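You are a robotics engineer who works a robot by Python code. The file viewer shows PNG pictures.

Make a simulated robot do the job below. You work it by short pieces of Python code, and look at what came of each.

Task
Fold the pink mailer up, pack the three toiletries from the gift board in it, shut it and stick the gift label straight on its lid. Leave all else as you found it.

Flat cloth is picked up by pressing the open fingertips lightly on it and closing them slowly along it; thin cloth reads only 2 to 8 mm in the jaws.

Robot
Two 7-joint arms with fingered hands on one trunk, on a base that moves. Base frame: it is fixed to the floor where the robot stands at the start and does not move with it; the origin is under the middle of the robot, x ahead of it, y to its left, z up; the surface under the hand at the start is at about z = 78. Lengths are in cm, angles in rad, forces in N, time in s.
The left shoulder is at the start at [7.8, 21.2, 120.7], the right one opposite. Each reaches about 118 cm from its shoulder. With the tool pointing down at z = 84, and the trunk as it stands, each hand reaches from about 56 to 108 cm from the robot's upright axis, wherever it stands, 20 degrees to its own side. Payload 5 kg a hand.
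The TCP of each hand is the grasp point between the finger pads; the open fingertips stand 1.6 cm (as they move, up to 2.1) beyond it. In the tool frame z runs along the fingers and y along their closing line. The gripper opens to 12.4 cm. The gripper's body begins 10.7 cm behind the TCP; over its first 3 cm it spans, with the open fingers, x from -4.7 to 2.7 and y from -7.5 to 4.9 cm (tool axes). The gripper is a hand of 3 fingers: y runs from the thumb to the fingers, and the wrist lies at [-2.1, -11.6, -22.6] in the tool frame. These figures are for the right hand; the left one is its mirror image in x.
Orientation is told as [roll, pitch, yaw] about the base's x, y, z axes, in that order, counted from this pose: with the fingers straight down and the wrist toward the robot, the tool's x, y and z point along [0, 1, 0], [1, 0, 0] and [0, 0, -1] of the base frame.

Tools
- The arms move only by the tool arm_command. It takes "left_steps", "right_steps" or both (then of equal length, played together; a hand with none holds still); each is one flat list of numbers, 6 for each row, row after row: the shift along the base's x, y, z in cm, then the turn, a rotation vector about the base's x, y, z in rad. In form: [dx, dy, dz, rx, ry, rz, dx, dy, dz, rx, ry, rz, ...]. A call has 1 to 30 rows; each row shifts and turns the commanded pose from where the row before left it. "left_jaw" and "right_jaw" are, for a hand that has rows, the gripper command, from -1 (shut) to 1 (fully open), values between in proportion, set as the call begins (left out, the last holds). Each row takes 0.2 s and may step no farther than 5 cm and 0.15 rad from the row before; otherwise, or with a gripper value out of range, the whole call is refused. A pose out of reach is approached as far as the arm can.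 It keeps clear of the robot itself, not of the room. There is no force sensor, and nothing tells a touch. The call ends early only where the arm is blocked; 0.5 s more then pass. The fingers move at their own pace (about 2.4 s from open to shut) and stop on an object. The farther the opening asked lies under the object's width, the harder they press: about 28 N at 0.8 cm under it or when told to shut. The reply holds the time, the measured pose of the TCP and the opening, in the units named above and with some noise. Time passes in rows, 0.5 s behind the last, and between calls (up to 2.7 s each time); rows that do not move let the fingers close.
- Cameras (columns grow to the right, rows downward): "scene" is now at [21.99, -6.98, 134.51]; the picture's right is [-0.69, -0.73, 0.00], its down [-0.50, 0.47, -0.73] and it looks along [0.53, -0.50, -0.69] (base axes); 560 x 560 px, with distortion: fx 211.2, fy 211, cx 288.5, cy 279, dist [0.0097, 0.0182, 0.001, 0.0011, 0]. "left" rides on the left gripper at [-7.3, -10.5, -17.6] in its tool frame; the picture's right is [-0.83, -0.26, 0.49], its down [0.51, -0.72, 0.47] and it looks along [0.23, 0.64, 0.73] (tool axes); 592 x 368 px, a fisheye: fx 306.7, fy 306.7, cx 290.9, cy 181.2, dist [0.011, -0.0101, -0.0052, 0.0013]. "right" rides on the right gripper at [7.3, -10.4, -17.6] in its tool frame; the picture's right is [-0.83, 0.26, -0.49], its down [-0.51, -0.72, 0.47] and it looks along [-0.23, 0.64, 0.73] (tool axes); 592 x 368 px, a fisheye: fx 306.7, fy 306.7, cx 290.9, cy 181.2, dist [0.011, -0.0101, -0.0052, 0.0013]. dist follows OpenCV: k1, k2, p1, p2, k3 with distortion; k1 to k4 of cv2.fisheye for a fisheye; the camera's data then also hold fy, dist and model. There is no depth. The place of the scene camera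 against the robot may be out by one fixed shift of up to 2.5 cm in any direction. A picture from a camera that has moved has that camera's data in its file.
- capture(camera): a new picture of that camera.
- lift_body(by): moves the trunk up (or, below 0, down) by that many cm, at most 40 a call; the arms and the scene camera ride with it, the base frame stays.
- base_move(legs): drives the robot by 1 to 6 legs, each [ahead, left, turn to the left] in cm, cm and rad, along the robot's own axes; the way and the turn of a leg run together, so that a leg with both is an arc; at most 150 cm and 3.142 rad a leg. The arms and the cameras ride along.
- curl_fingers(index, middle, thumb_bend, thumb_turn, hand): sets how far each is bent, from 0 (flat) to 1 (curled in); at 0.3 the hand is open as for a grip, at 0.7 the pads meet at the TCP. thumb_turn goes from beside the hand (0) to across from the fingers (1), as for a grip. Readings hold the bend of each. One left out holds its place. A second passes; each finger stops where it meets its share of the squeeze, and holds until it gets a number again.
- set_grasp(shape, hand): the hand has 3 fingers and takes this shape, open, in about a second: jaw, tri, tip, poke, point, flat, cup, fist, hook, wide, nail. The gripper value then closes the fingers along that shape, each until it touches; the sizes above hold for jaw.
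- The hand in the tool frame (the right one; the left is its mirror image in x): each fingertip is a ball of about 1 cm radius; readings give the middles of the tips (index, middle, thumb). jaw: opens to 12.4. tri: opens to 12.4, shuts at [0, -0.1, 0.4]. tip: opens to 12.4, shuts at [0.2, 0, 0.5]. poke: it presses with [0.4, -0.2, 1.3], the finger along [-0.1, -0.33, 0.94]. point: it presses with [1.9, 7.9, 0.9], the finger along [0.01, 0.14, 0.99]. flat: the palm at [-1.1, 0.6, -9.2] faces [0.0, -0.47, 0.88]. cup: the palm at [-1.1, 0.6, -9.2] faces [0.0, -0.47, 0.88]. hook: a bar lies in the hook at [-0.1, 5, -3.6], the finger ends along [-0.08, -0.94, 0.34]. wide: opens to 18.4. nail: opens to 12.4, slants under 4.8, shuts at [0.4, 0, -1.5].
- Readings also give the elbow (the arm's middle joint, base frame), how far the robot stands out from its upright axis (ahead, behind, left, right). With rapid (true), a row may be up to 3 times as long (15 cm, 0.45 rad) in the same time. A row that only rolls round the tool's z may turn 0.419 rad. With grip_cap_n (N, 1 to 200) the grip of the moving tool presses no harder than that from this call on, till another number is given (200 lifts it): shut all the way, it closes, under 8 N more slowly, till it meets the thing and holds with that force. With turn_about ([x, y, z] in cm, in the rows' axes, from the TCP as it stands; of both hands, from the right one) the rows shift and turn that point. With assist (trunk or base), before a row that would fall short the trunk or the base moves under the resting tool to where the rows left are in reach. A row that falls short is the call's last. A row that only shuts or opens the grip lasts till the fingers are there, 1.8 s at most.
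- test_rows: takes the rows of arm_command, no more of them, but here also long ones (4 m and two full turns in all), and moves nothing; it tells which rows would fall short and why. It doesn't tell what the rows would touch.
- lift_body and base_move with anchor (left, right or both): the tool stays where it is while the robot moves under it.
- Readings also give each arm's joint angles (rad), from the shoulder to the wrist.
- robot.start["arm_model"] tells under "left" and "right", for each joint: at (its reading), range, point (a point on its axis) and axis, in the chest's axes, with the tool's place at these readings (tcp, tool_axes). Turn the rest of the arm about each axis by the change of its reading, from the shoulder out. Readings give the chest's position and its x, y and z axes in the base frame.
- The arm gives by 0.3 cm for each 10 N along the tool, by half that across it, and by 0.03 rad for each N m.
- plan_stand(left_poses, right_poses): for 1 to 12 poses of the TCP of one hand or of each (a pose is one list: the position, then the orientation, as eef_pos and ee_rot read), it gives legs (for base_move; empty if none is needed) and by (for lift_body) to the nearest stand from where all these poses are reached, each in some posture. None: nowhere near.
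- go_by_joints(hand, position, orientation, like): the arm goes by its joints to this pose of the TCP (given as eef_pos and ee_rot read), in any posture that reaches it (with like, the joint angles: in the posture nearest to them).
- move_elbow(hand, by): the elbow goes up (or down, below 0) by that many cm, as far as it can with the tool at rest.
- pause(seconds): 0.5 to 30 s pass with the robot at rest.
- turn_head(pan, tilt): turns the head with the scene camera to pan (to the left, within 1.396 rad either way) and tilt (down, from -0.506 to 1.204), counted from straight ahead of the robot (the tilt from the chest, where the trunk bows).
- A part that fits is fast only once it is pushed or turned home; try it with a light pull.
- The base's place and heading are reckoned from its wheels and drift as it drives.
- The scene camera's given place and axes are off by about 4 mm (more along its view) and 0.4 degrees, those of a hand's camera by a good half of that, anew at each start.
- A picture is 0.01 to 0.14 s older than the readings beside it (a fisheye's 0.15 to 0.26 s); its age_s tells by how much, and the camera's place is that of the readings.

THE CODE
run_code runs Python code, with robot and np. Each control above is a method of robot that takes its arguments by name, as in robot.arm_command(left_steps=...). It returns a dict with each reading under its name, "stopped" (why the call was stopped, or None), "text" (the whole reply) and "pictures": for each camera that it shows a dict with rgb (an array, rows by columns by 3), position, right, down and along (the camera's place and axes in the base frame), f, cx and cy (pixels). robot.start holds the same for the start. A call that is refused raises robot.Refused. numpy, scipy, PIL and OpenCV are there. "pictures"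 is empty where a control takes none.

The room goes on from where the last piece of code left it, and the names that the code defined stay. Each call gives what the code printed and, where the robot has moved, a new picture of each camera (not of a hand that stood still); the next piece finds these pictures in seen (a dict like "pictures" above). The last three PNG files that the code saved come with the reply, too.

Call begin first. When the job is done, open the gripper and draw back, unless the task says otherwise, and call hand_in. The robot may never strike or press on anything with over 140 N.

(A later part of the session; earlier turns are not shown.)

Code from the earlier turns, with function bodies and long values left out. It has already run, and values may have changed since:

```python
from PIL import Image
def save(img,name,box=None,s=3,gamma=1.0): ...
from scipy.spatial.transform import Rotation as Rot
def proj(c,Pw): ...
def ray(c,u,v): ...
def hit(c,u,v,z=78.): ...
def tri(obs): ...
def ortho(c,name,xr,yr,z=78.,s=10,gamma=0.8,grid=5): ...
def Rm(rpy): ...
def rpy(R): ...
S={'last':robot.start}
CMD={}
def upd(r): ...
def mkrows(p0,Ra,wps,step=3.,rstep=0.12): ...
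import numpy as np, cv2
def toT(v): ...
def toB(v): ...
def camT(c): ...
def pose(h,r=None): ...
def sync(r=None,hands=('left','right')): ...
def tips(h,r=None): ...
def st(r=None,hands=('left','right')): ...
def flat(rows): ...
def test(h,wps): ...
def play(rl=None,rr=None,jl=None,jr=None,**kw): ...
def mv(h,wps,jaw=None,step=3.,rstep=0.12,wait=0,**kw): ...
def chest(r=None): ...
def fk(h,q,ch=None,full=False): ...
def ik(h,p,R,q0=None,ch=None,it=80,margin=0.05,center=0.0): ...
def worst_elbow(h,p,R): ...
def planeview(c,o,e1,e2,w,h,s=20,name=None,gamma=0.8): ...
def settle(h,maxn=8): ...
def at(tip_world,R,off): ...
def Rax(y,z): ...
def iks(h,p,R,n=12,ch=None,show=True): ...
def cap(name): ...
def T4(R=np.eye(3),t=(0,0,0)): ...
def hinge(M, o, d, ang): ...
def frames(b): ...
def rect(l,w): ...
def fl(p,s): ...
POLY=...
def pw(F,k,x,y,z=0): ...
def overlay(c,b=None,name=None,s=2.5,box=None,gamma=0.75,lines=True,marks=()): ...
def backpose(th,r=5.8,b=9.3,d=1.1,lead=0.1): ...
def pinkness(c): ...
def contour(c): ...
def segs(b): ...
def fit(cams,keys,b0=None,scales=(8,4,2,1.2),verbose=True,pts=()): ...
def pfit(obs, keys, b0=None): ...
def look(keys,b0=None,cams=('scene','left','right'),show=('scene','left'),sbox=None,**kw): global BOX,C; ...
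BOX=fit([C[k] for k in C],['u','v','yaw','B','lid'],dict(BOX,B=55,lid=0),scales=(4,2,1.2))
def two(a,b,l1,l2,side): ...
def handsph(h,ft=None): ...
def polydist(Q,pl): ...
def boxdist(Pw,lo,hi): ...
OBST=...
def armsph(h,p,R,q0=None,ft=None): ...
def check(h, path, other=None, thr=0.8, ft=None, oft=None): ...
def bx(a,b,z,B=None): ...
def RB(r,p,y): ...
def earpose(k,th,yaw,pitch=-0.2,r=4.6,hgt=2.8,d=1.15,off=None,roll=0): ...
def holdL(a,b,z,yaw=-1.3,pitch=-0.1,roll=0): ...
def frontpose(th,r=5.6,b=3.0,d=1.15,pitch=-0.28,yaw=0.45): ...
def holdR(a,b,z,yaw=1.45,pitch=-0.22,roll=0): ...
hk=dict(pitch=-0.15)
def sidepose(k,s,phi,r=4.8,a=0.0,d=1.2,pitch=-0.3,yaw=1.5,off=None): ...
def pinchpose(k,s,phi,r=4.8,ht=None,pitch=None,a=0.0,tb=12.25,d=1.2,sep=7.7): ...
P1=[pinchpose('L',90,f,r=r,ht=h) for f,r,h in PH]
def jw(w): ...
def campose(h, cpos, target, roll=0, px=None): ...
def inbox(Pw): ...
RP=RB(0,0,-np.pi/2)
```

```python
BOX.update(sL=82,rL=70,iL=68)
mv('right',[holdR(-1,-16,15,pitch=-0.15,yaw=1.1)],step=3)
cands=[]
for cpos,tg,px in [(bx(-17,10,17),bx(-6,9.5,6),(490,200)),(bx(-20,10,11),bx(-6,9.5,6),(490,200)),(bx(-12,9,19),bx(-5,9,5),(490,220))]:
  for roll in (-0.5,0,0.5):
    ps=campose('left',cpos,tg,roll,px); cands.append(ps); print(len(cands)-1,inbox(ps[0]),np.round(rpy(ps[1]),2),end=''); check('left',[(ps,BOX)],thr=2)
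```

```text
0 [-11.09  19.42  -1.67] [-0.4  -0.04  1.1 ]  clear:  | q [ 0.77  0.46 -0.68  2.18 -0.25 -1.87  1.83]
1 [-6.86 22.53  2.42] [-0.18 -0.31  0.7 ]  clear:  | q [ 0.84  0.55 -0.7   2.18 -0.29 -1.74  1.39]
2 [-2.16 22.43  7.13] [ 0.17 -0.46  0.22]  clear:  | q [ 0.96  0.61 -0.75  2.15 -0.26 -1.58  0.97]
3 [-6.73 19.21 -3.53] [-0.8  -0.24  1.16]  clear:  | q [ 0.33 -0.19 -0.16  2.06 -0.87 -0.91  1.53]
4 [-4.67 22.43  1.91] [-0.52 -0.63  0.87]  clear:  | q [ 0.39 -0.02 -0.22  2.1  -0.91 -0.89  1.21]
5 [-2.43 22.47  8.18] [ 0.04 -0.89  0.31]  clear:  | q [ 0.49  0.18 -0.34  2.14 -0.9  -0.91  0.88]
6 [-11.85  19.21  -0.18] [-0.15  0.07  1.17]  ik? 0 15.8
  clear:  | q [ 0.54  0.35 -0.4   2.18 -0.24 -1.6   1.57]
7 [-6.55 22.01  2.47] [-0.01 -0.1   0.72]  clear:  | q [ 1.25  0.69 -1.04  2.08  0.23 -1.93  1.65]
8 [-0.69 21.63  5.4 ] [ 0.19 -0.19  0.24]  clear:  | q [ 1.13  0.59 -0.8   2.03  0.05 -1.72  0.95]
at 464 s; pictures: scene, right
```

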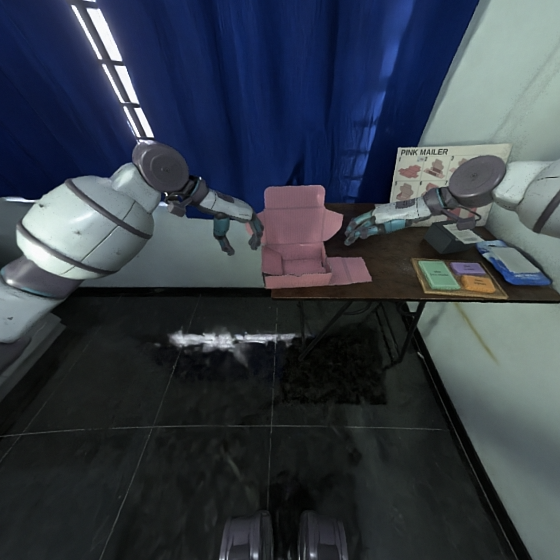

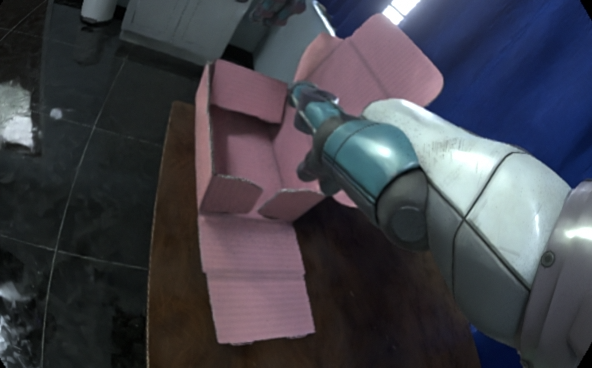

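```python
mv('left',[(bx(-4,24,14),RB(0,-0.1,-0.6)),cands[8]],step=3,wait=3)
K1=cap('left'); overlay(K1,name='a.png',s=4,box=(330,80,592,368),lines=False,gamma=0.7)
mv('left',[cands[5]],step=3,wait=3)
K2=cap('left'); overlay(K2,name='b.png',s=4,box=(330,80,592,368),lines=False,gamma=0.7)
overlay(K2,name='c.png',s=4,box=(330,80,592,368),gamma=0.7)
st(hands=['left'])
```

```text
left p [51.75 29.9  86.33] rpy [ 0.036 -0.888  0.309] w 4.58 err [-0.22 -0.19  0.05] [-0. -0. -0.] 
   q [0.918, 0.705, -0.958, 2.143, -0.766, -1.44, 1.377] el [ 5. 62. 87.] bend [0.56, 0.55, 0.55, 1.0] 
   tips [[54.33, 29.94, 88.48], [53.59, 32.26, 88.62], [50.08, 29.34, 83.6]]
at 470 s; pictures: scene, left, a.png, b.png, c.png
```

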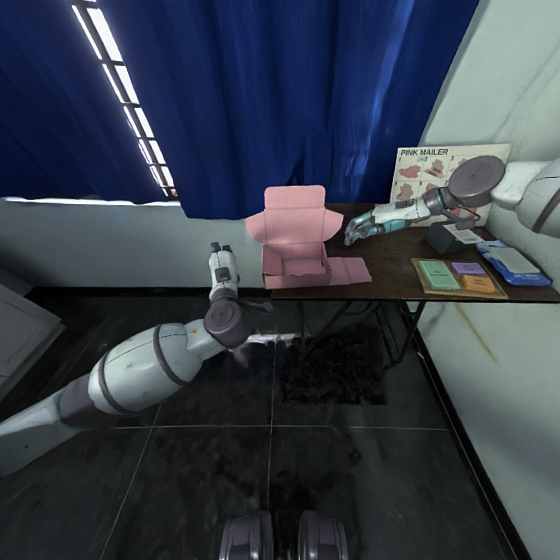

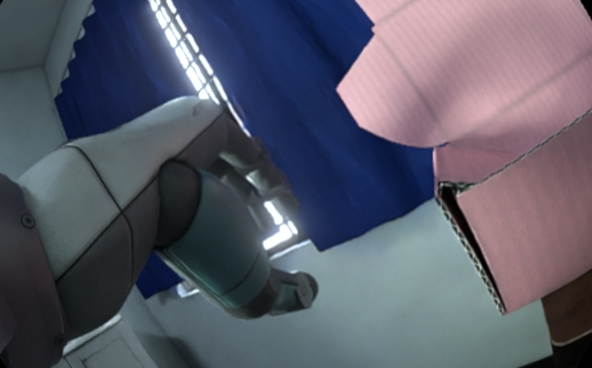

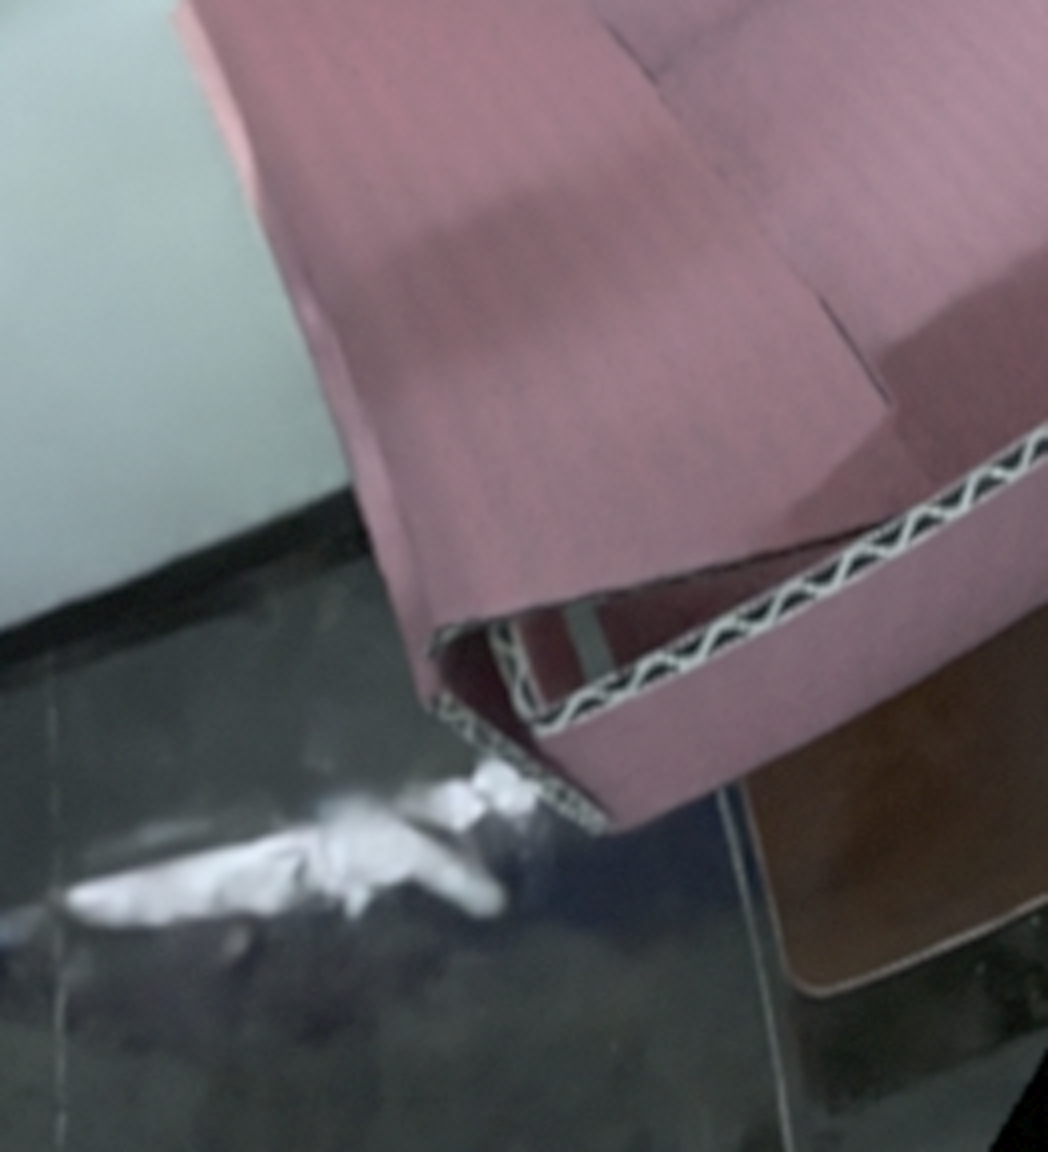

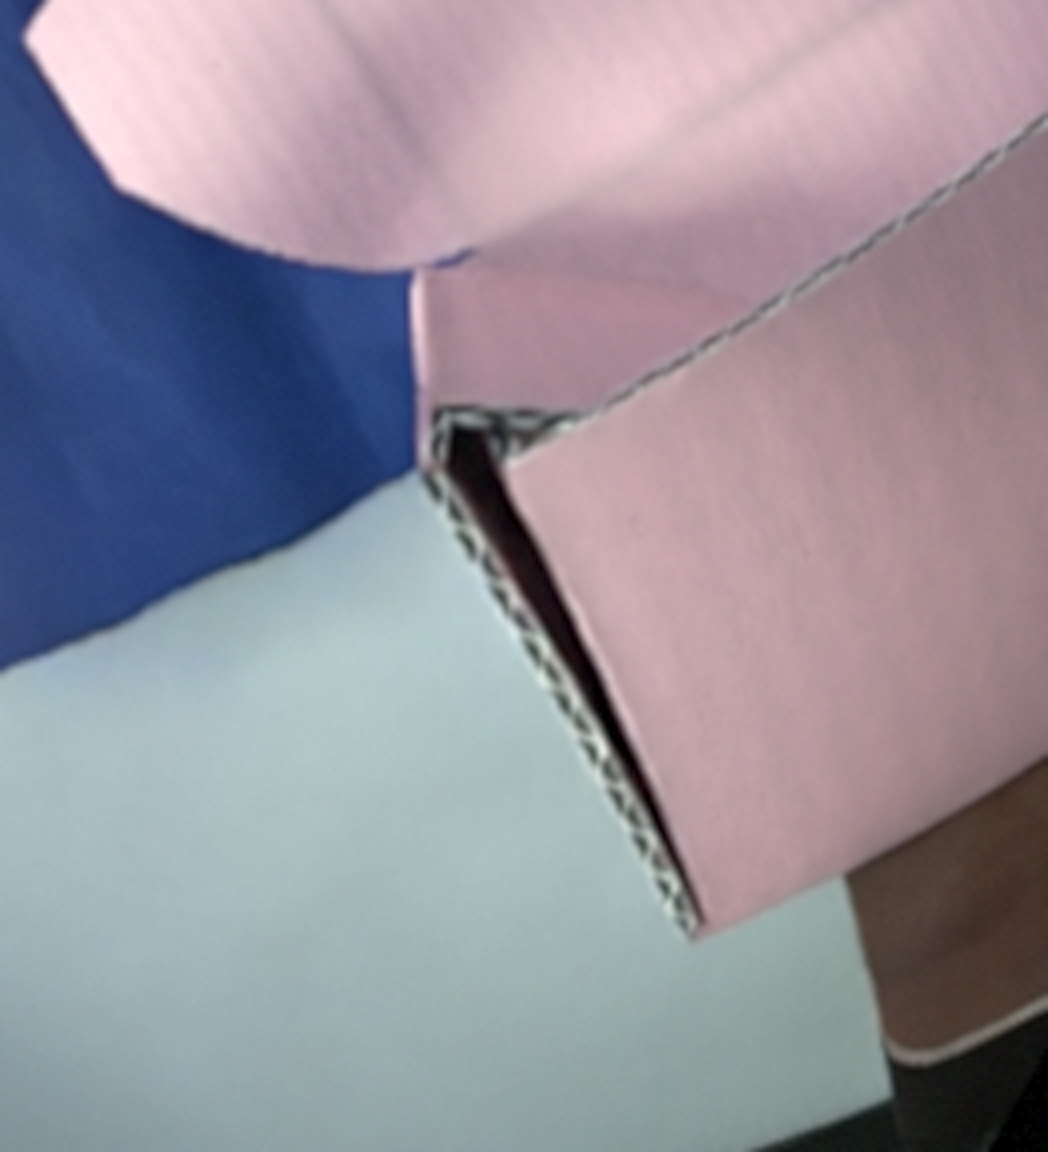

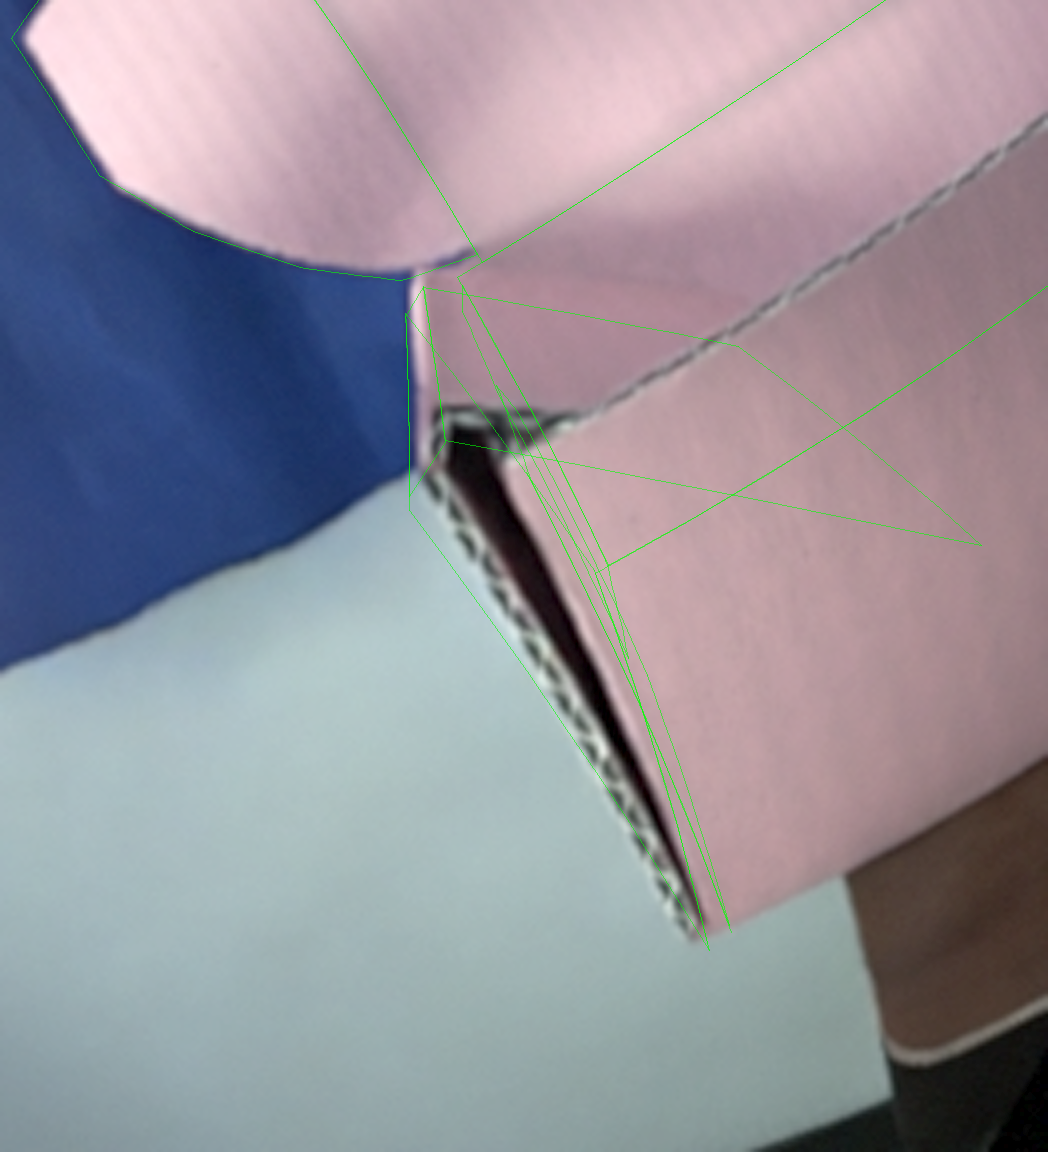

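```python
BOX.update(sL=84,rL=55,iL=85)
mv('left',[(bx(-4,24,14),RB(0,-0.2,-0.6)),(bx(-1,14,14),RB(0,-0.2,-1.4))],step=3,jaw=jw(5.6))
mv('right',[holdR(1.2,-3.0,12,**hk),holdR(1.2,-3.0,2.4,**hk)],step=2.5)
mv('right',[holdR(1.2,-3.0,0.2,**hk)],step=0.6,wait=1)
RP=RB(0,0,-np.pi/2)
def rep(h): print(S['last'][h+'_gripper_width'],inbox(tips(h)).tolist(),np.round(pose(h)[0]-CMD[h][0],2),np.round(Rot.from_matrix(pose(h)[1]@CMD[h][1].T).as_rotvec(),3))
mv('left',[(bx(-0.3,9.0,11),RP),(bx(-0.3,9.0,6.5),RP)],step=2); rep('left')
mv('left',[(bx(-0.3,9.1,3.8),RP)],step=0.7); rep('left')
mv('left',[(bx(-0.3,9.7,2.1),RP)],jaw=jw(4.4),step=0.5,wait=1); rep('left')
mv('left',[(bx(-0.3,10.1,2.1),RP)],jaw=jw(3.4),step=0.5,wait=1); rep('left')
mv('left',[(bx(-0.3,10.5,2.1),RP)],jaw=-1,step=0.15,wait=4); rep('left')
A0=cap('left'); B0=cap('right')
mv('left',[(bx(-0.3,10.5,1.7),RB(0,0.12,-np.pi/2))],step=0.1,rstep=0.03,wait=2); rep('left')
A1=cap('left'); B1=cap('right')
Image.fromarray(np.hstack([overlay(c,s=4,box=(230,110,390,270),lines=False,gamma=0.6) for c in (A0,A1)])).save('a.png')
Image.fromarray(np.hstack([overlay(c,s=4,box=(220,0,400,160),lines=False,gamma=0.6) for c in (B0,B1)])).save('b.png')
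```

```text
5.45 [[-1.37, 5.14, 6.06], [1.03, 5.21, 6.07], [-0.57, 12.83, 6.19]] [-0.29 -0.13  0.04] [-0.    -0.     0.001]
5.55 [[-1.43, 5.29, 3.52], [0.9, 5.24, 3.46], [-0.63, 12.98, 3.65]] [-0.35 -0.08  0.2 ] [-0.001 -0.     0.001]
4.44 [[-1.3, 6.57, 1.55], [1.18, 6.49, 1.62], [-0.45, 13.09, 1.82]] [-0.16  0.    0.03] [-0.001 -0.     0.001]
3.33 [[-1.37, 8.46, 1.75], [0.96, 8.03, 1.67], [-0.67, 11.66, 1.94]] [-0.29  0.1  -0.15] [0.002 0.    0.003]
1.69 [[-1.51, 9.18, 1.5], [1.02, 8.92, 1.66], [-0.74, 11.42, 1.62]] [-0.31  0.33 -0.28] [0.002 0.001 0.002]
1.46 [[-1.39, 8.91, 1.42], [0.9, 8.75, 1.53], [-0.75, 11.23, 1.88]] [-0.31  0.05  0.25] [-0.005 -0.001  0.002]
at 487 s; pictures: scene, right, left, a.png, b.png
```

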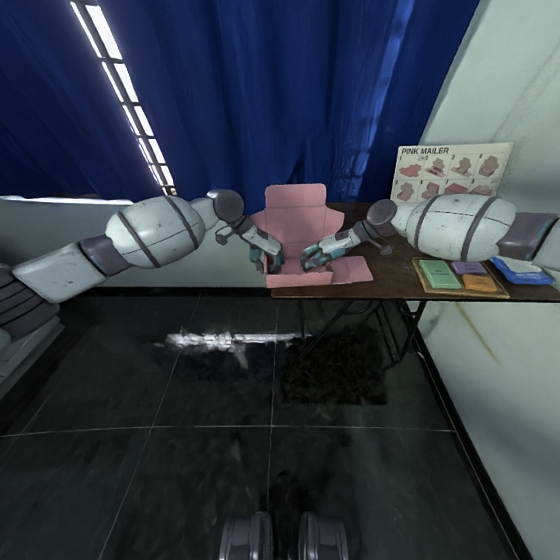

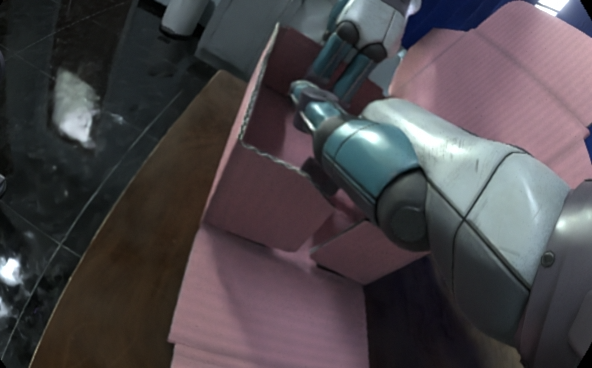

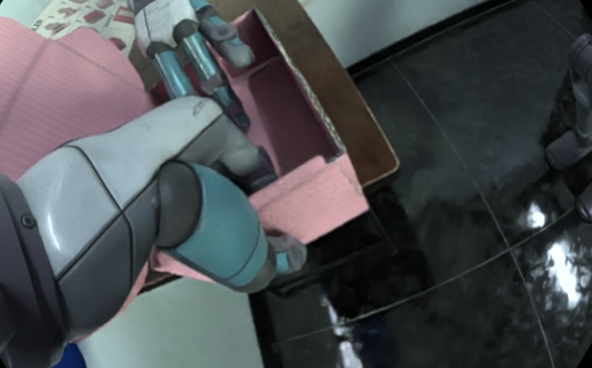

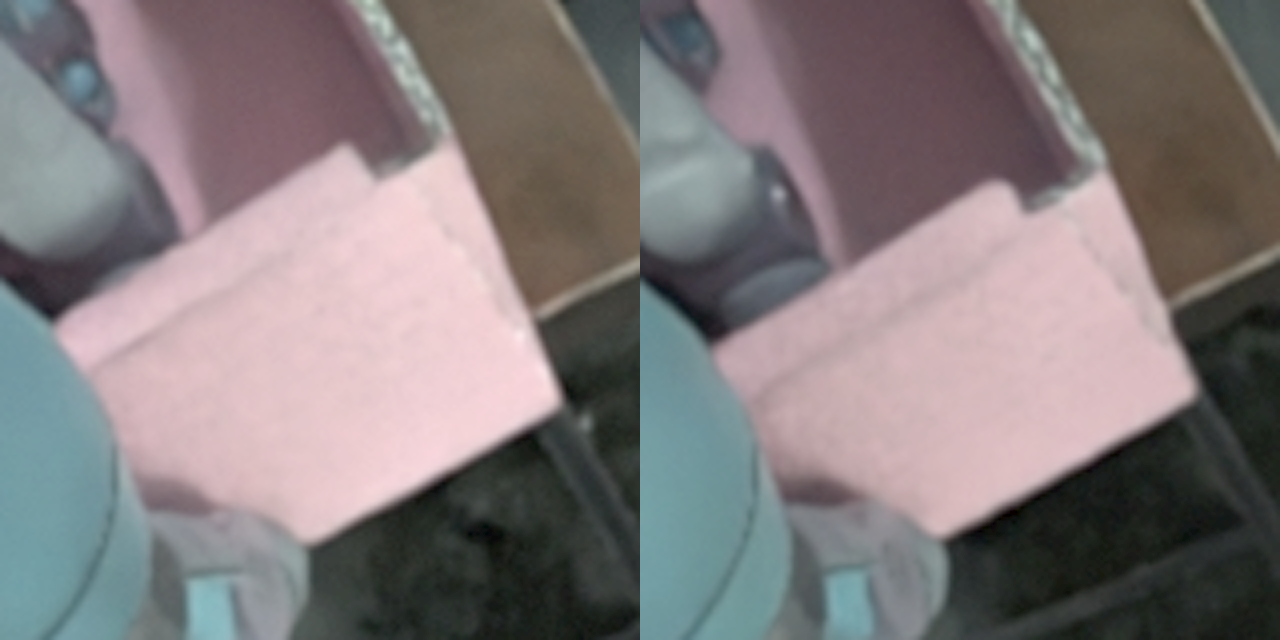

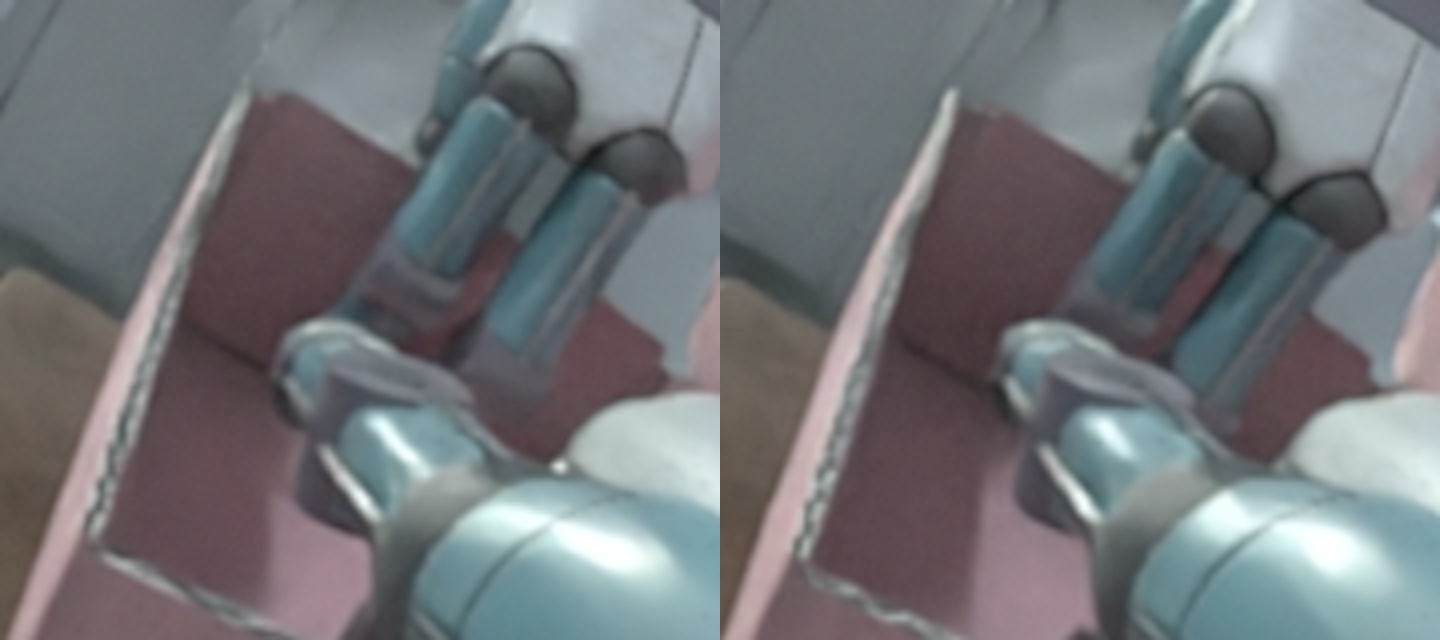

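```python
mv('left',[],jaw=jw(4.5),wait=5); rep('left')
A2=cap('left'); B2=cap('right')
Image.fromarray(np.hstack([overlay(c,s=4,box=(230,110,390,270),lines=False,gamma=0.6) for c in (A1,A2)])).save('a.png')
Image.fromarray(np.hstack([overlay(c,s=4,box=(220,0,400,160),lines=False,gamma=0.6) for c in (B1,B2)])).save('b.png')
```

```text
5.25 [[-1.31, 6.46, 1.17], [1.13, 6.82, 1.29], [-0.55, 13.73, 2.09]] [-0.17 -0.15  0.43] [-0.014 -0.003  0.003]
at 490 s; pictures: scene, left, a.png, b.png
```

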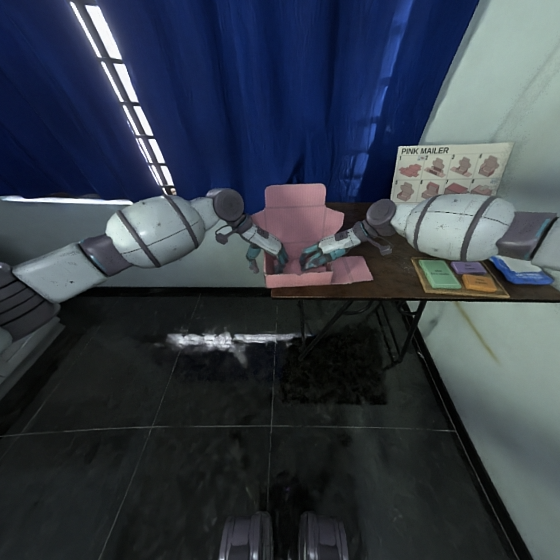

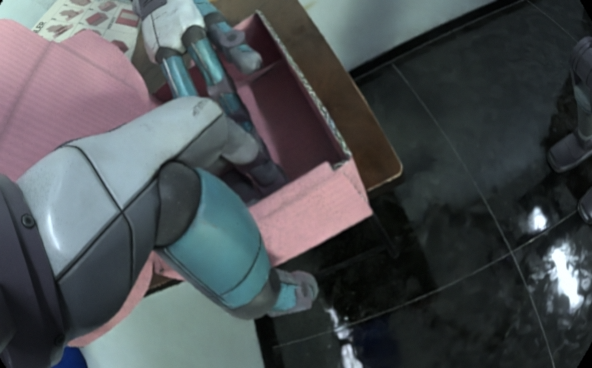

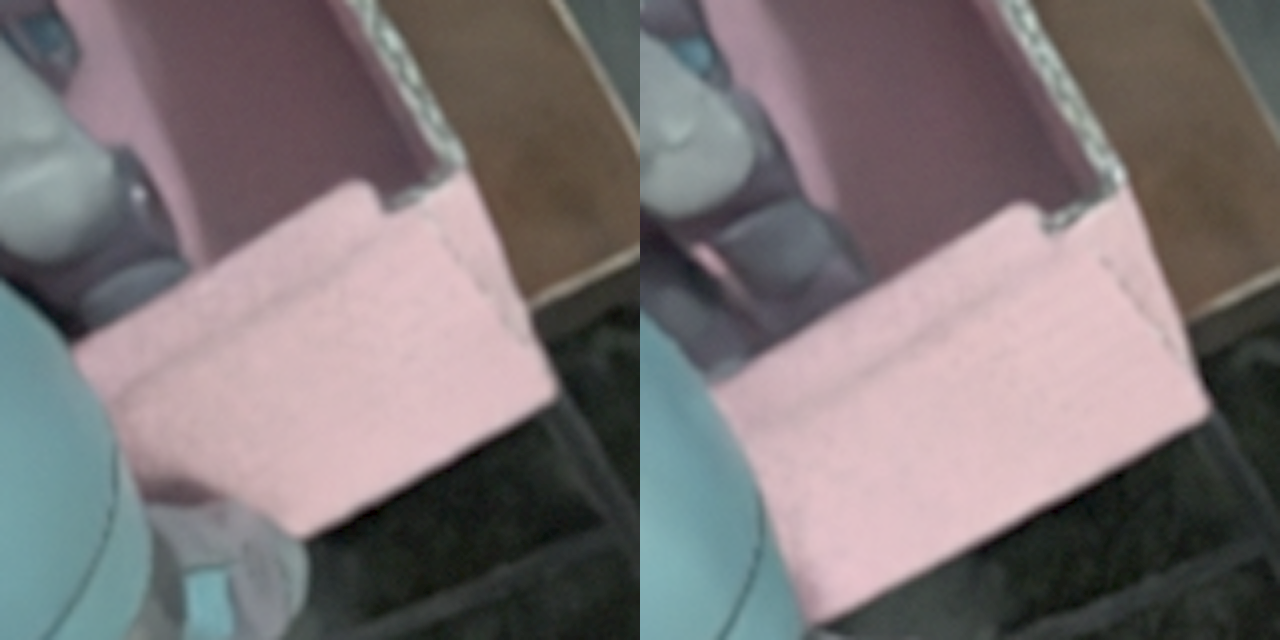

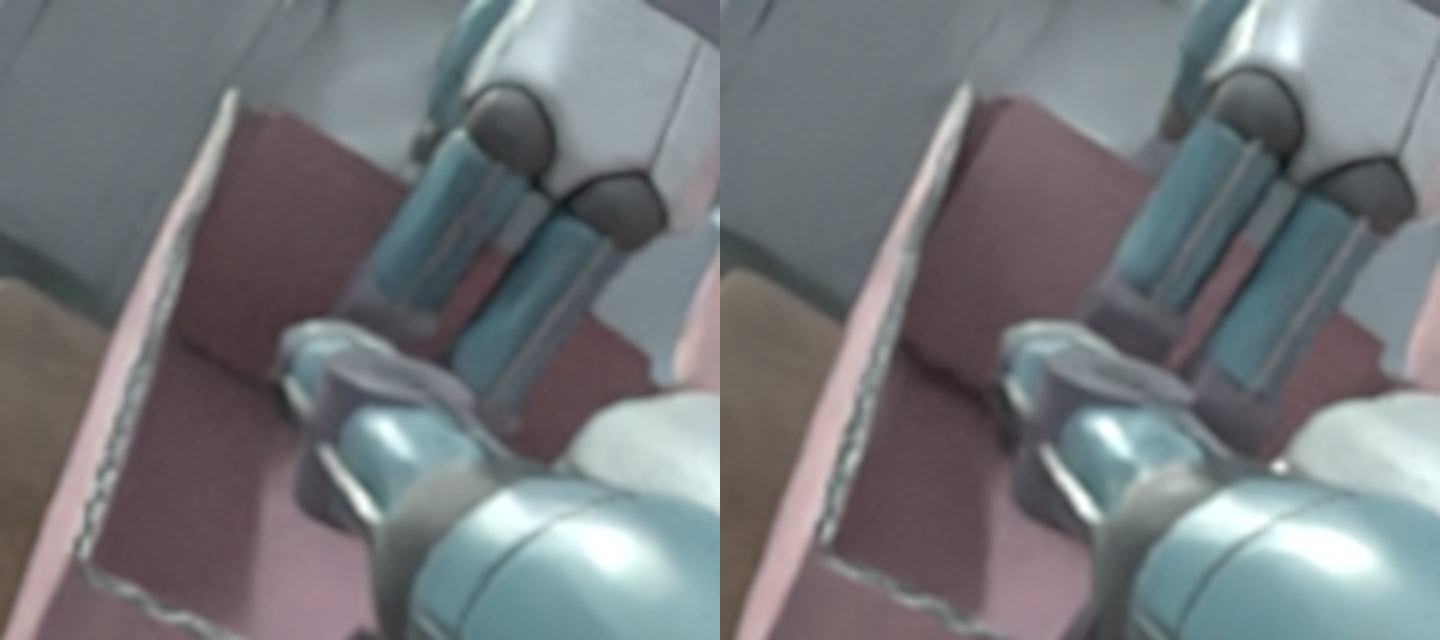

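```python
mv('left',[(bx(-0.3,10.0,2.6),RB(0,0,-np.pi/2))],step=0.4,wait=1)
look(['u','v','yaw'],dict(sL=88,rL=65,iL=90),scales=(3,1.2),show=())
RP=RB(0,0,-np.pi/2)
mv('left',[(bx(2.6,9.9,2.4),RP)],step=0.7,wait=1); rep('left')
mv('left',[(bx(2.6,10.3,2.3),RP)],jaw=jw(3.3),step=0.3,wait=1); rep('left')
mv('left',[(bx(2.6,10.75,2.3),RP)],jaw=-1,step=0.15,wait=4); rep('left')
mv('right',[holdR(1.2,-3.0,2.4,**hk)],step=0.7)
mv('right',[holdR(1.2,-3.0,12,**hk),holdR(-2,-12,13,pitch=-0.15,yaw=1.1)],step=2.5)
p,R=pose('left')
mv('left',[(p+np.array([0,0,0.15]),None),(p+np.array([1.5,-6,0.15]),None),(p+np.array([1.5,-6,-0.05]),None)],step=1,wait=2)
look(['u','v','yaw','F','B'],dict(u=BOX['u']+1.5,v=BOX['v']-6,sL=90,rL=70,iL=110),scales=(4,2,1.2),show=('scene','right','left'))
rep('left')
```

```text
{'u': 56.09, 'v': 7.34, 'yaw': 0.074} n 1140 med 0.85
4.62 [[1.31, 6.51, 2.16], [3.75, 6.6, 2.27], [2.19, 13.1, 2.29]] [-0.34 -0.17  0.28] [ 0.002  0.002 -0.004]
3.07 [[1.48, 8.88, 2.14], [3.93, 8.31, 1.98], [2.25, 12.05, 2.18]] [-0.21  0.26  0.01] [ 0.004  0.002 -0.002]
1.36 [[1.62, 9.65, 2.15], [3.99, 9.49, 2.15], [2.23, 11.9, 2.36]] [-0.23  0.16  0.18] [ 0.002  0.003 -0.002]
{'u': 57.56, 'v': 1.3, 'yaw': 0.06, 'F': 84.64, 'B': 83.91} n 1173 med 0.93
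1.25 [[1.46, 9.58, 1.88], [3.75, 9.55, 1.96], [2.27, 11.88, 2.14]] [-0.25  0.11 -0.08] [ 0.002 -0.003 -0.004]
at 503 s; pictures: scene, right, left, a.png, b.png, c.png
```

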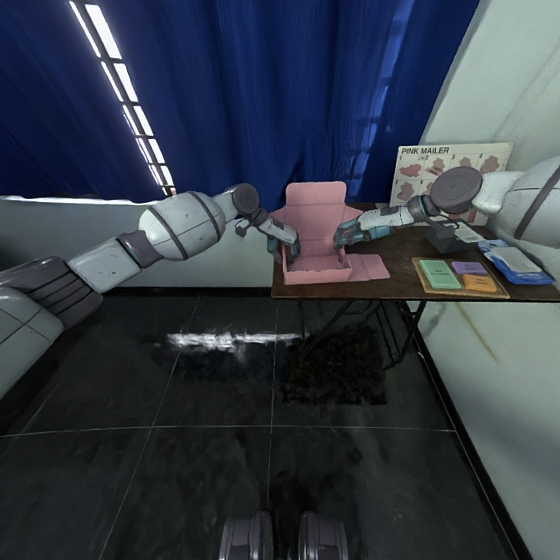

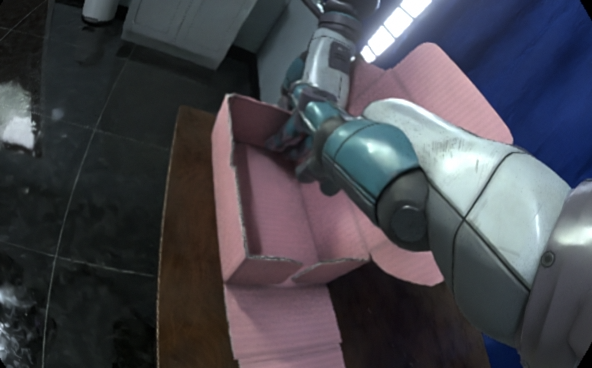

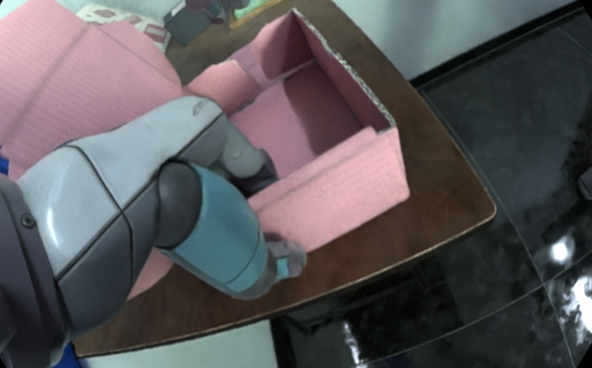

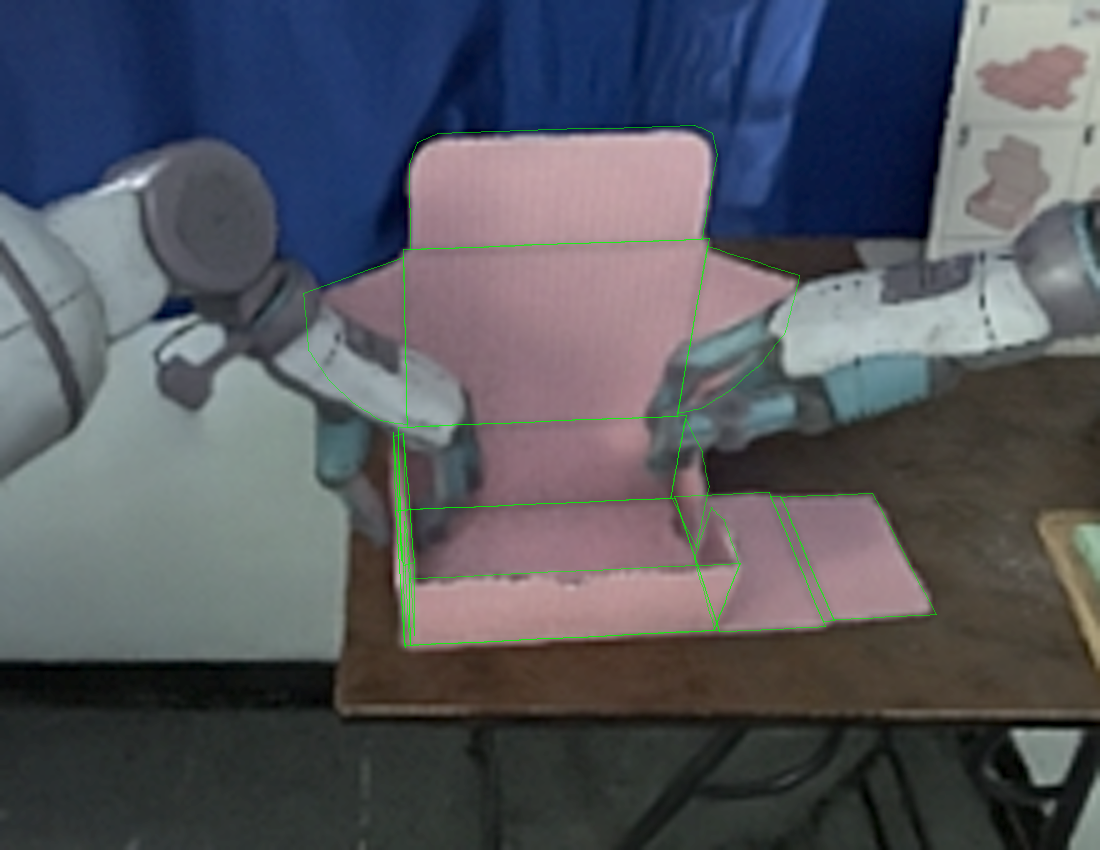

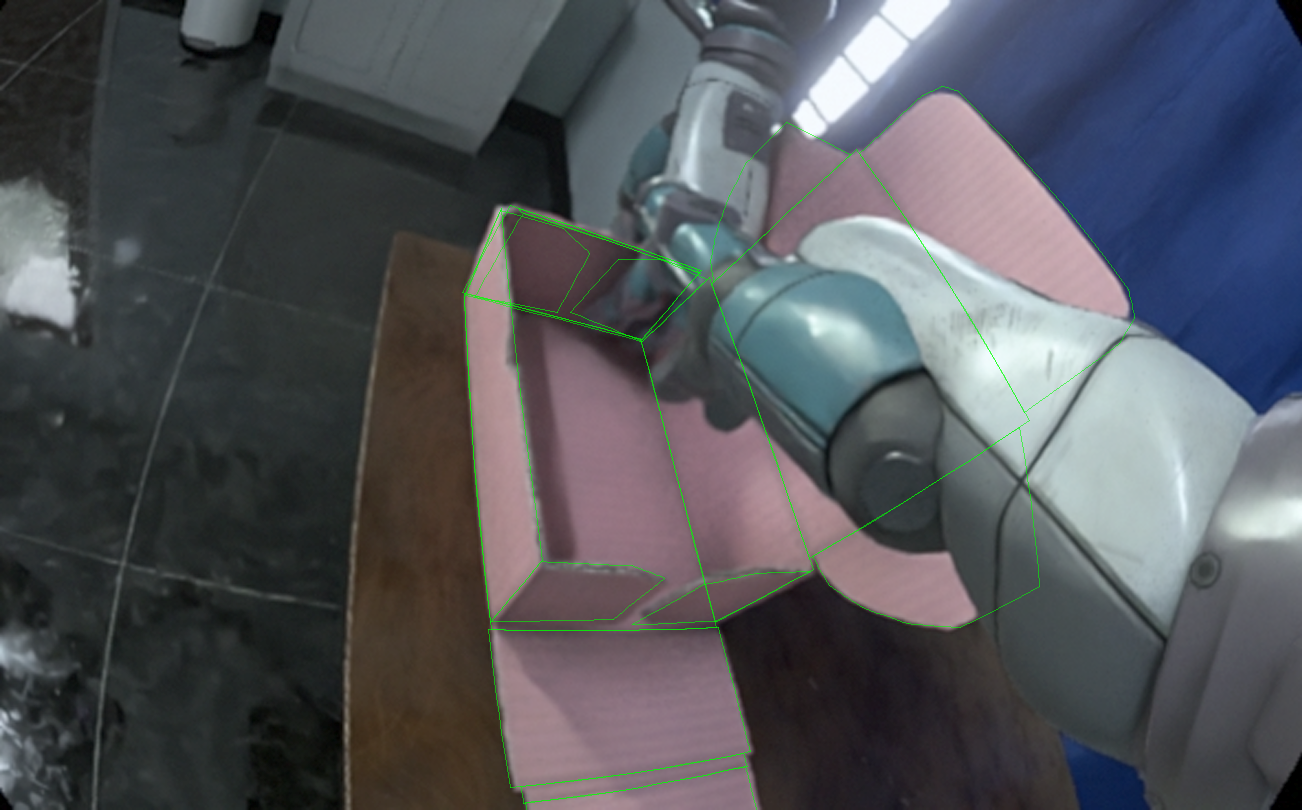

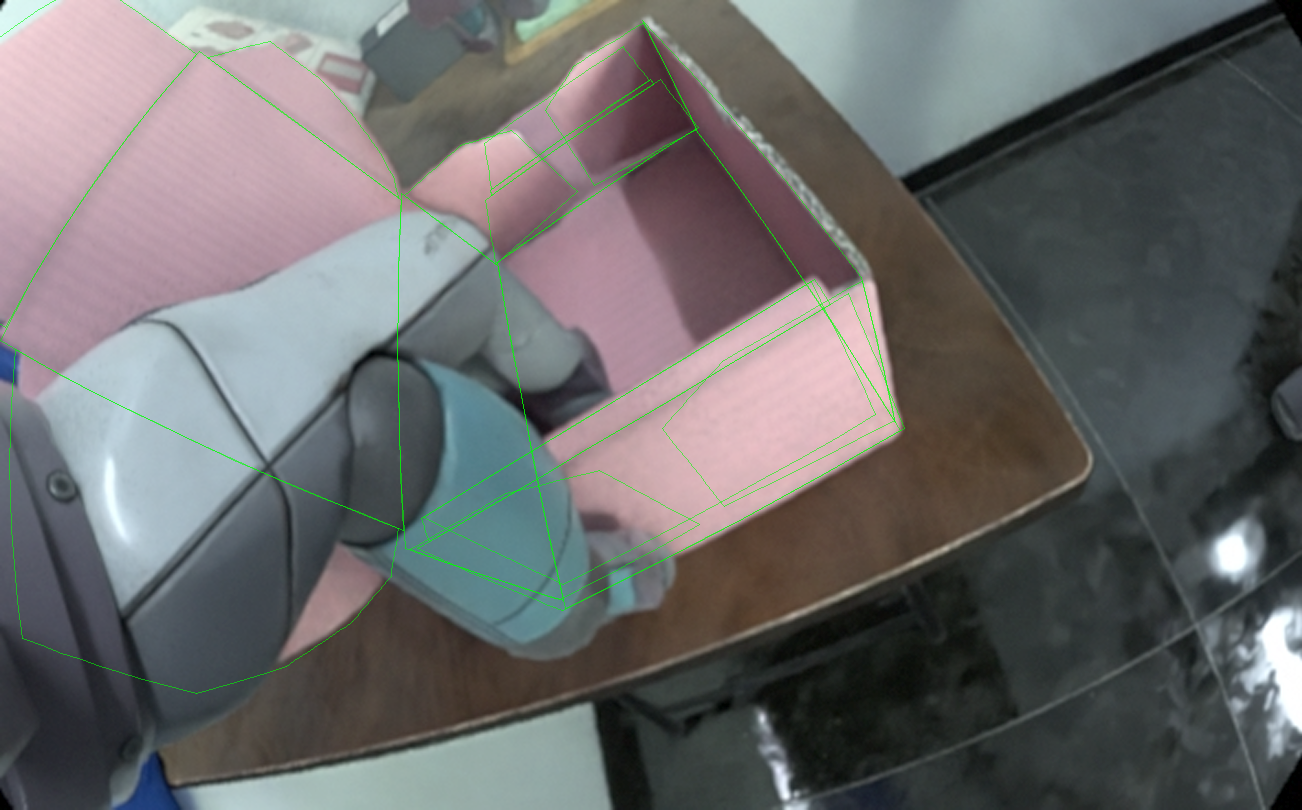

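```python
def findview(h,cpos,tg,pxs=None,rolls=(-0.9,-0.6,-0.3,0,0.3,0.6,0.9),show=True):
    o='left' if h=='right' else 'right'; on,oP,orr,_,_=armsph(o,*pose(o)); F=frames(BOX); out=[]
    pxs=pxs or ([(100,120),(100,250),(170,300),(200,60)] if h=='right' else [(490,120),(490,250),(420,300),(390,60)])
    nm,c,r=handsph(h)
    for px in pxs:
        for roll in rolls:
            p,R=campose(h,cpos,tg,roll,px); Pw=p+c@R.T
            d=min([(polydist((Pw-F[k][:3,3])@F[k][:3,:3],POLY[k])-r).min() for k in POLY]+[(boxdist(Pw,lo,hi)-r).min() for lo,hi in OBST.values()]+[(np.linalg.norm(Pw[:,None]-oP,axis=2)-r[:,None]-orr).min()-1])
            rot=np.linalg.norm(Rot.from_matrix(R@CMD[h][1].T).as_rotvec())
            if d>1.5: out.append((rot,d,px,roll,(p,R)))
    out.sort(key=lambda x:x[0])
    if show:
        for i,x in enumerate(out[:4]): print(i,round(x[0],2),round(x[1],1),x[2],x[3],inbox(x[4][0]),np.round(rpy(x[4][1]),2))
    return out
V1=findview('right',bx(-19,11,13),bx(-6.5,10.4,6)); print()
V2=findview('right',bx(-6,-4,20),bx(-3,10,1)); print()
V3=findview('right',bx(-14,9,20),bx(-6,10.2,4))
```

```text
0 1.46 1.9 (100, 250) -0.6 [-1.02 -0.83 10.02] [-0.13 -0.85 -0.06]
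1 1.49 1.7 (100, 120) -0.6 [-5.39 -4.41  5.96] [-0.32 -0.54 -0.14]
2 1.65 3.2 (100, 250) -0.3 [-2.81 -2.17  6.95] [ 0.24 -0.78 -0.48]
3 1.73 2.4 (170, 300) 0 [-0.81  1.42  5.97] [ 0.7  -0.71 -0.71]


0 1.4 1.6 (100, 120) -0.3 [-7.89 -4.58  4.17] [-0.27  0.08 -0.18]
1 1.6 2.4 (100, 250) 0 [-5.02 -2.48  3.88] [ 0.08 -0.17 -0.44]
at 503 s; pictures: none, as the robot has not moved
```

```python
def interp(a,b,n=6):
    rv=Rot.from_matrix(b[1]@a[1].T).as_rotvec()
    return [(a[0]+(b[0]-a[0])*t,Rot.from_rotvec(rv*t).as_matrix()@a[1]) for t in np.linspace(0,1,n+1)[1:]]
def chk(h,wps,thr=1.0,**kw):
    cur=tuple(CMD[h]); path=[]
    for w in wps: w=(np.array(w[0],float),w[1] if w[1] is not None else cur[1]); path+=interp(cur,w); cur=w
    check(h,[(p,BOX) for p in path],thr=thr,**kw)
V=campose('right',bx(-22,11,14),bx(-6.5,10.4,6),-0.6,(110,230))
W=[(bx(-9,-12,15),RB(0,-0.5,0.5)),V]
print(inbox(V[0]),np.round(rpy(V[1]),2)); chk('right',W,thr=2)
mv('right',W,step=3,wait=3)
K1=cap('right'); overlay(K1,name='a.png',s=6,box=(20,130,220,330),lines=False,gamma=0.7)
overlay(K1,name='b.png',s=6,box=(20,130,220,330),gamma=0.7)
```

```text
[-4.02 -0.68 10.43] [-0.15 -0.82 -0.04]
  clear:  | q [ 1.46  0.77 -1.48  2.16 -0.47 -1.53  1.51]
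at 507 s; pictures: scene, right, a.png, b.png
```

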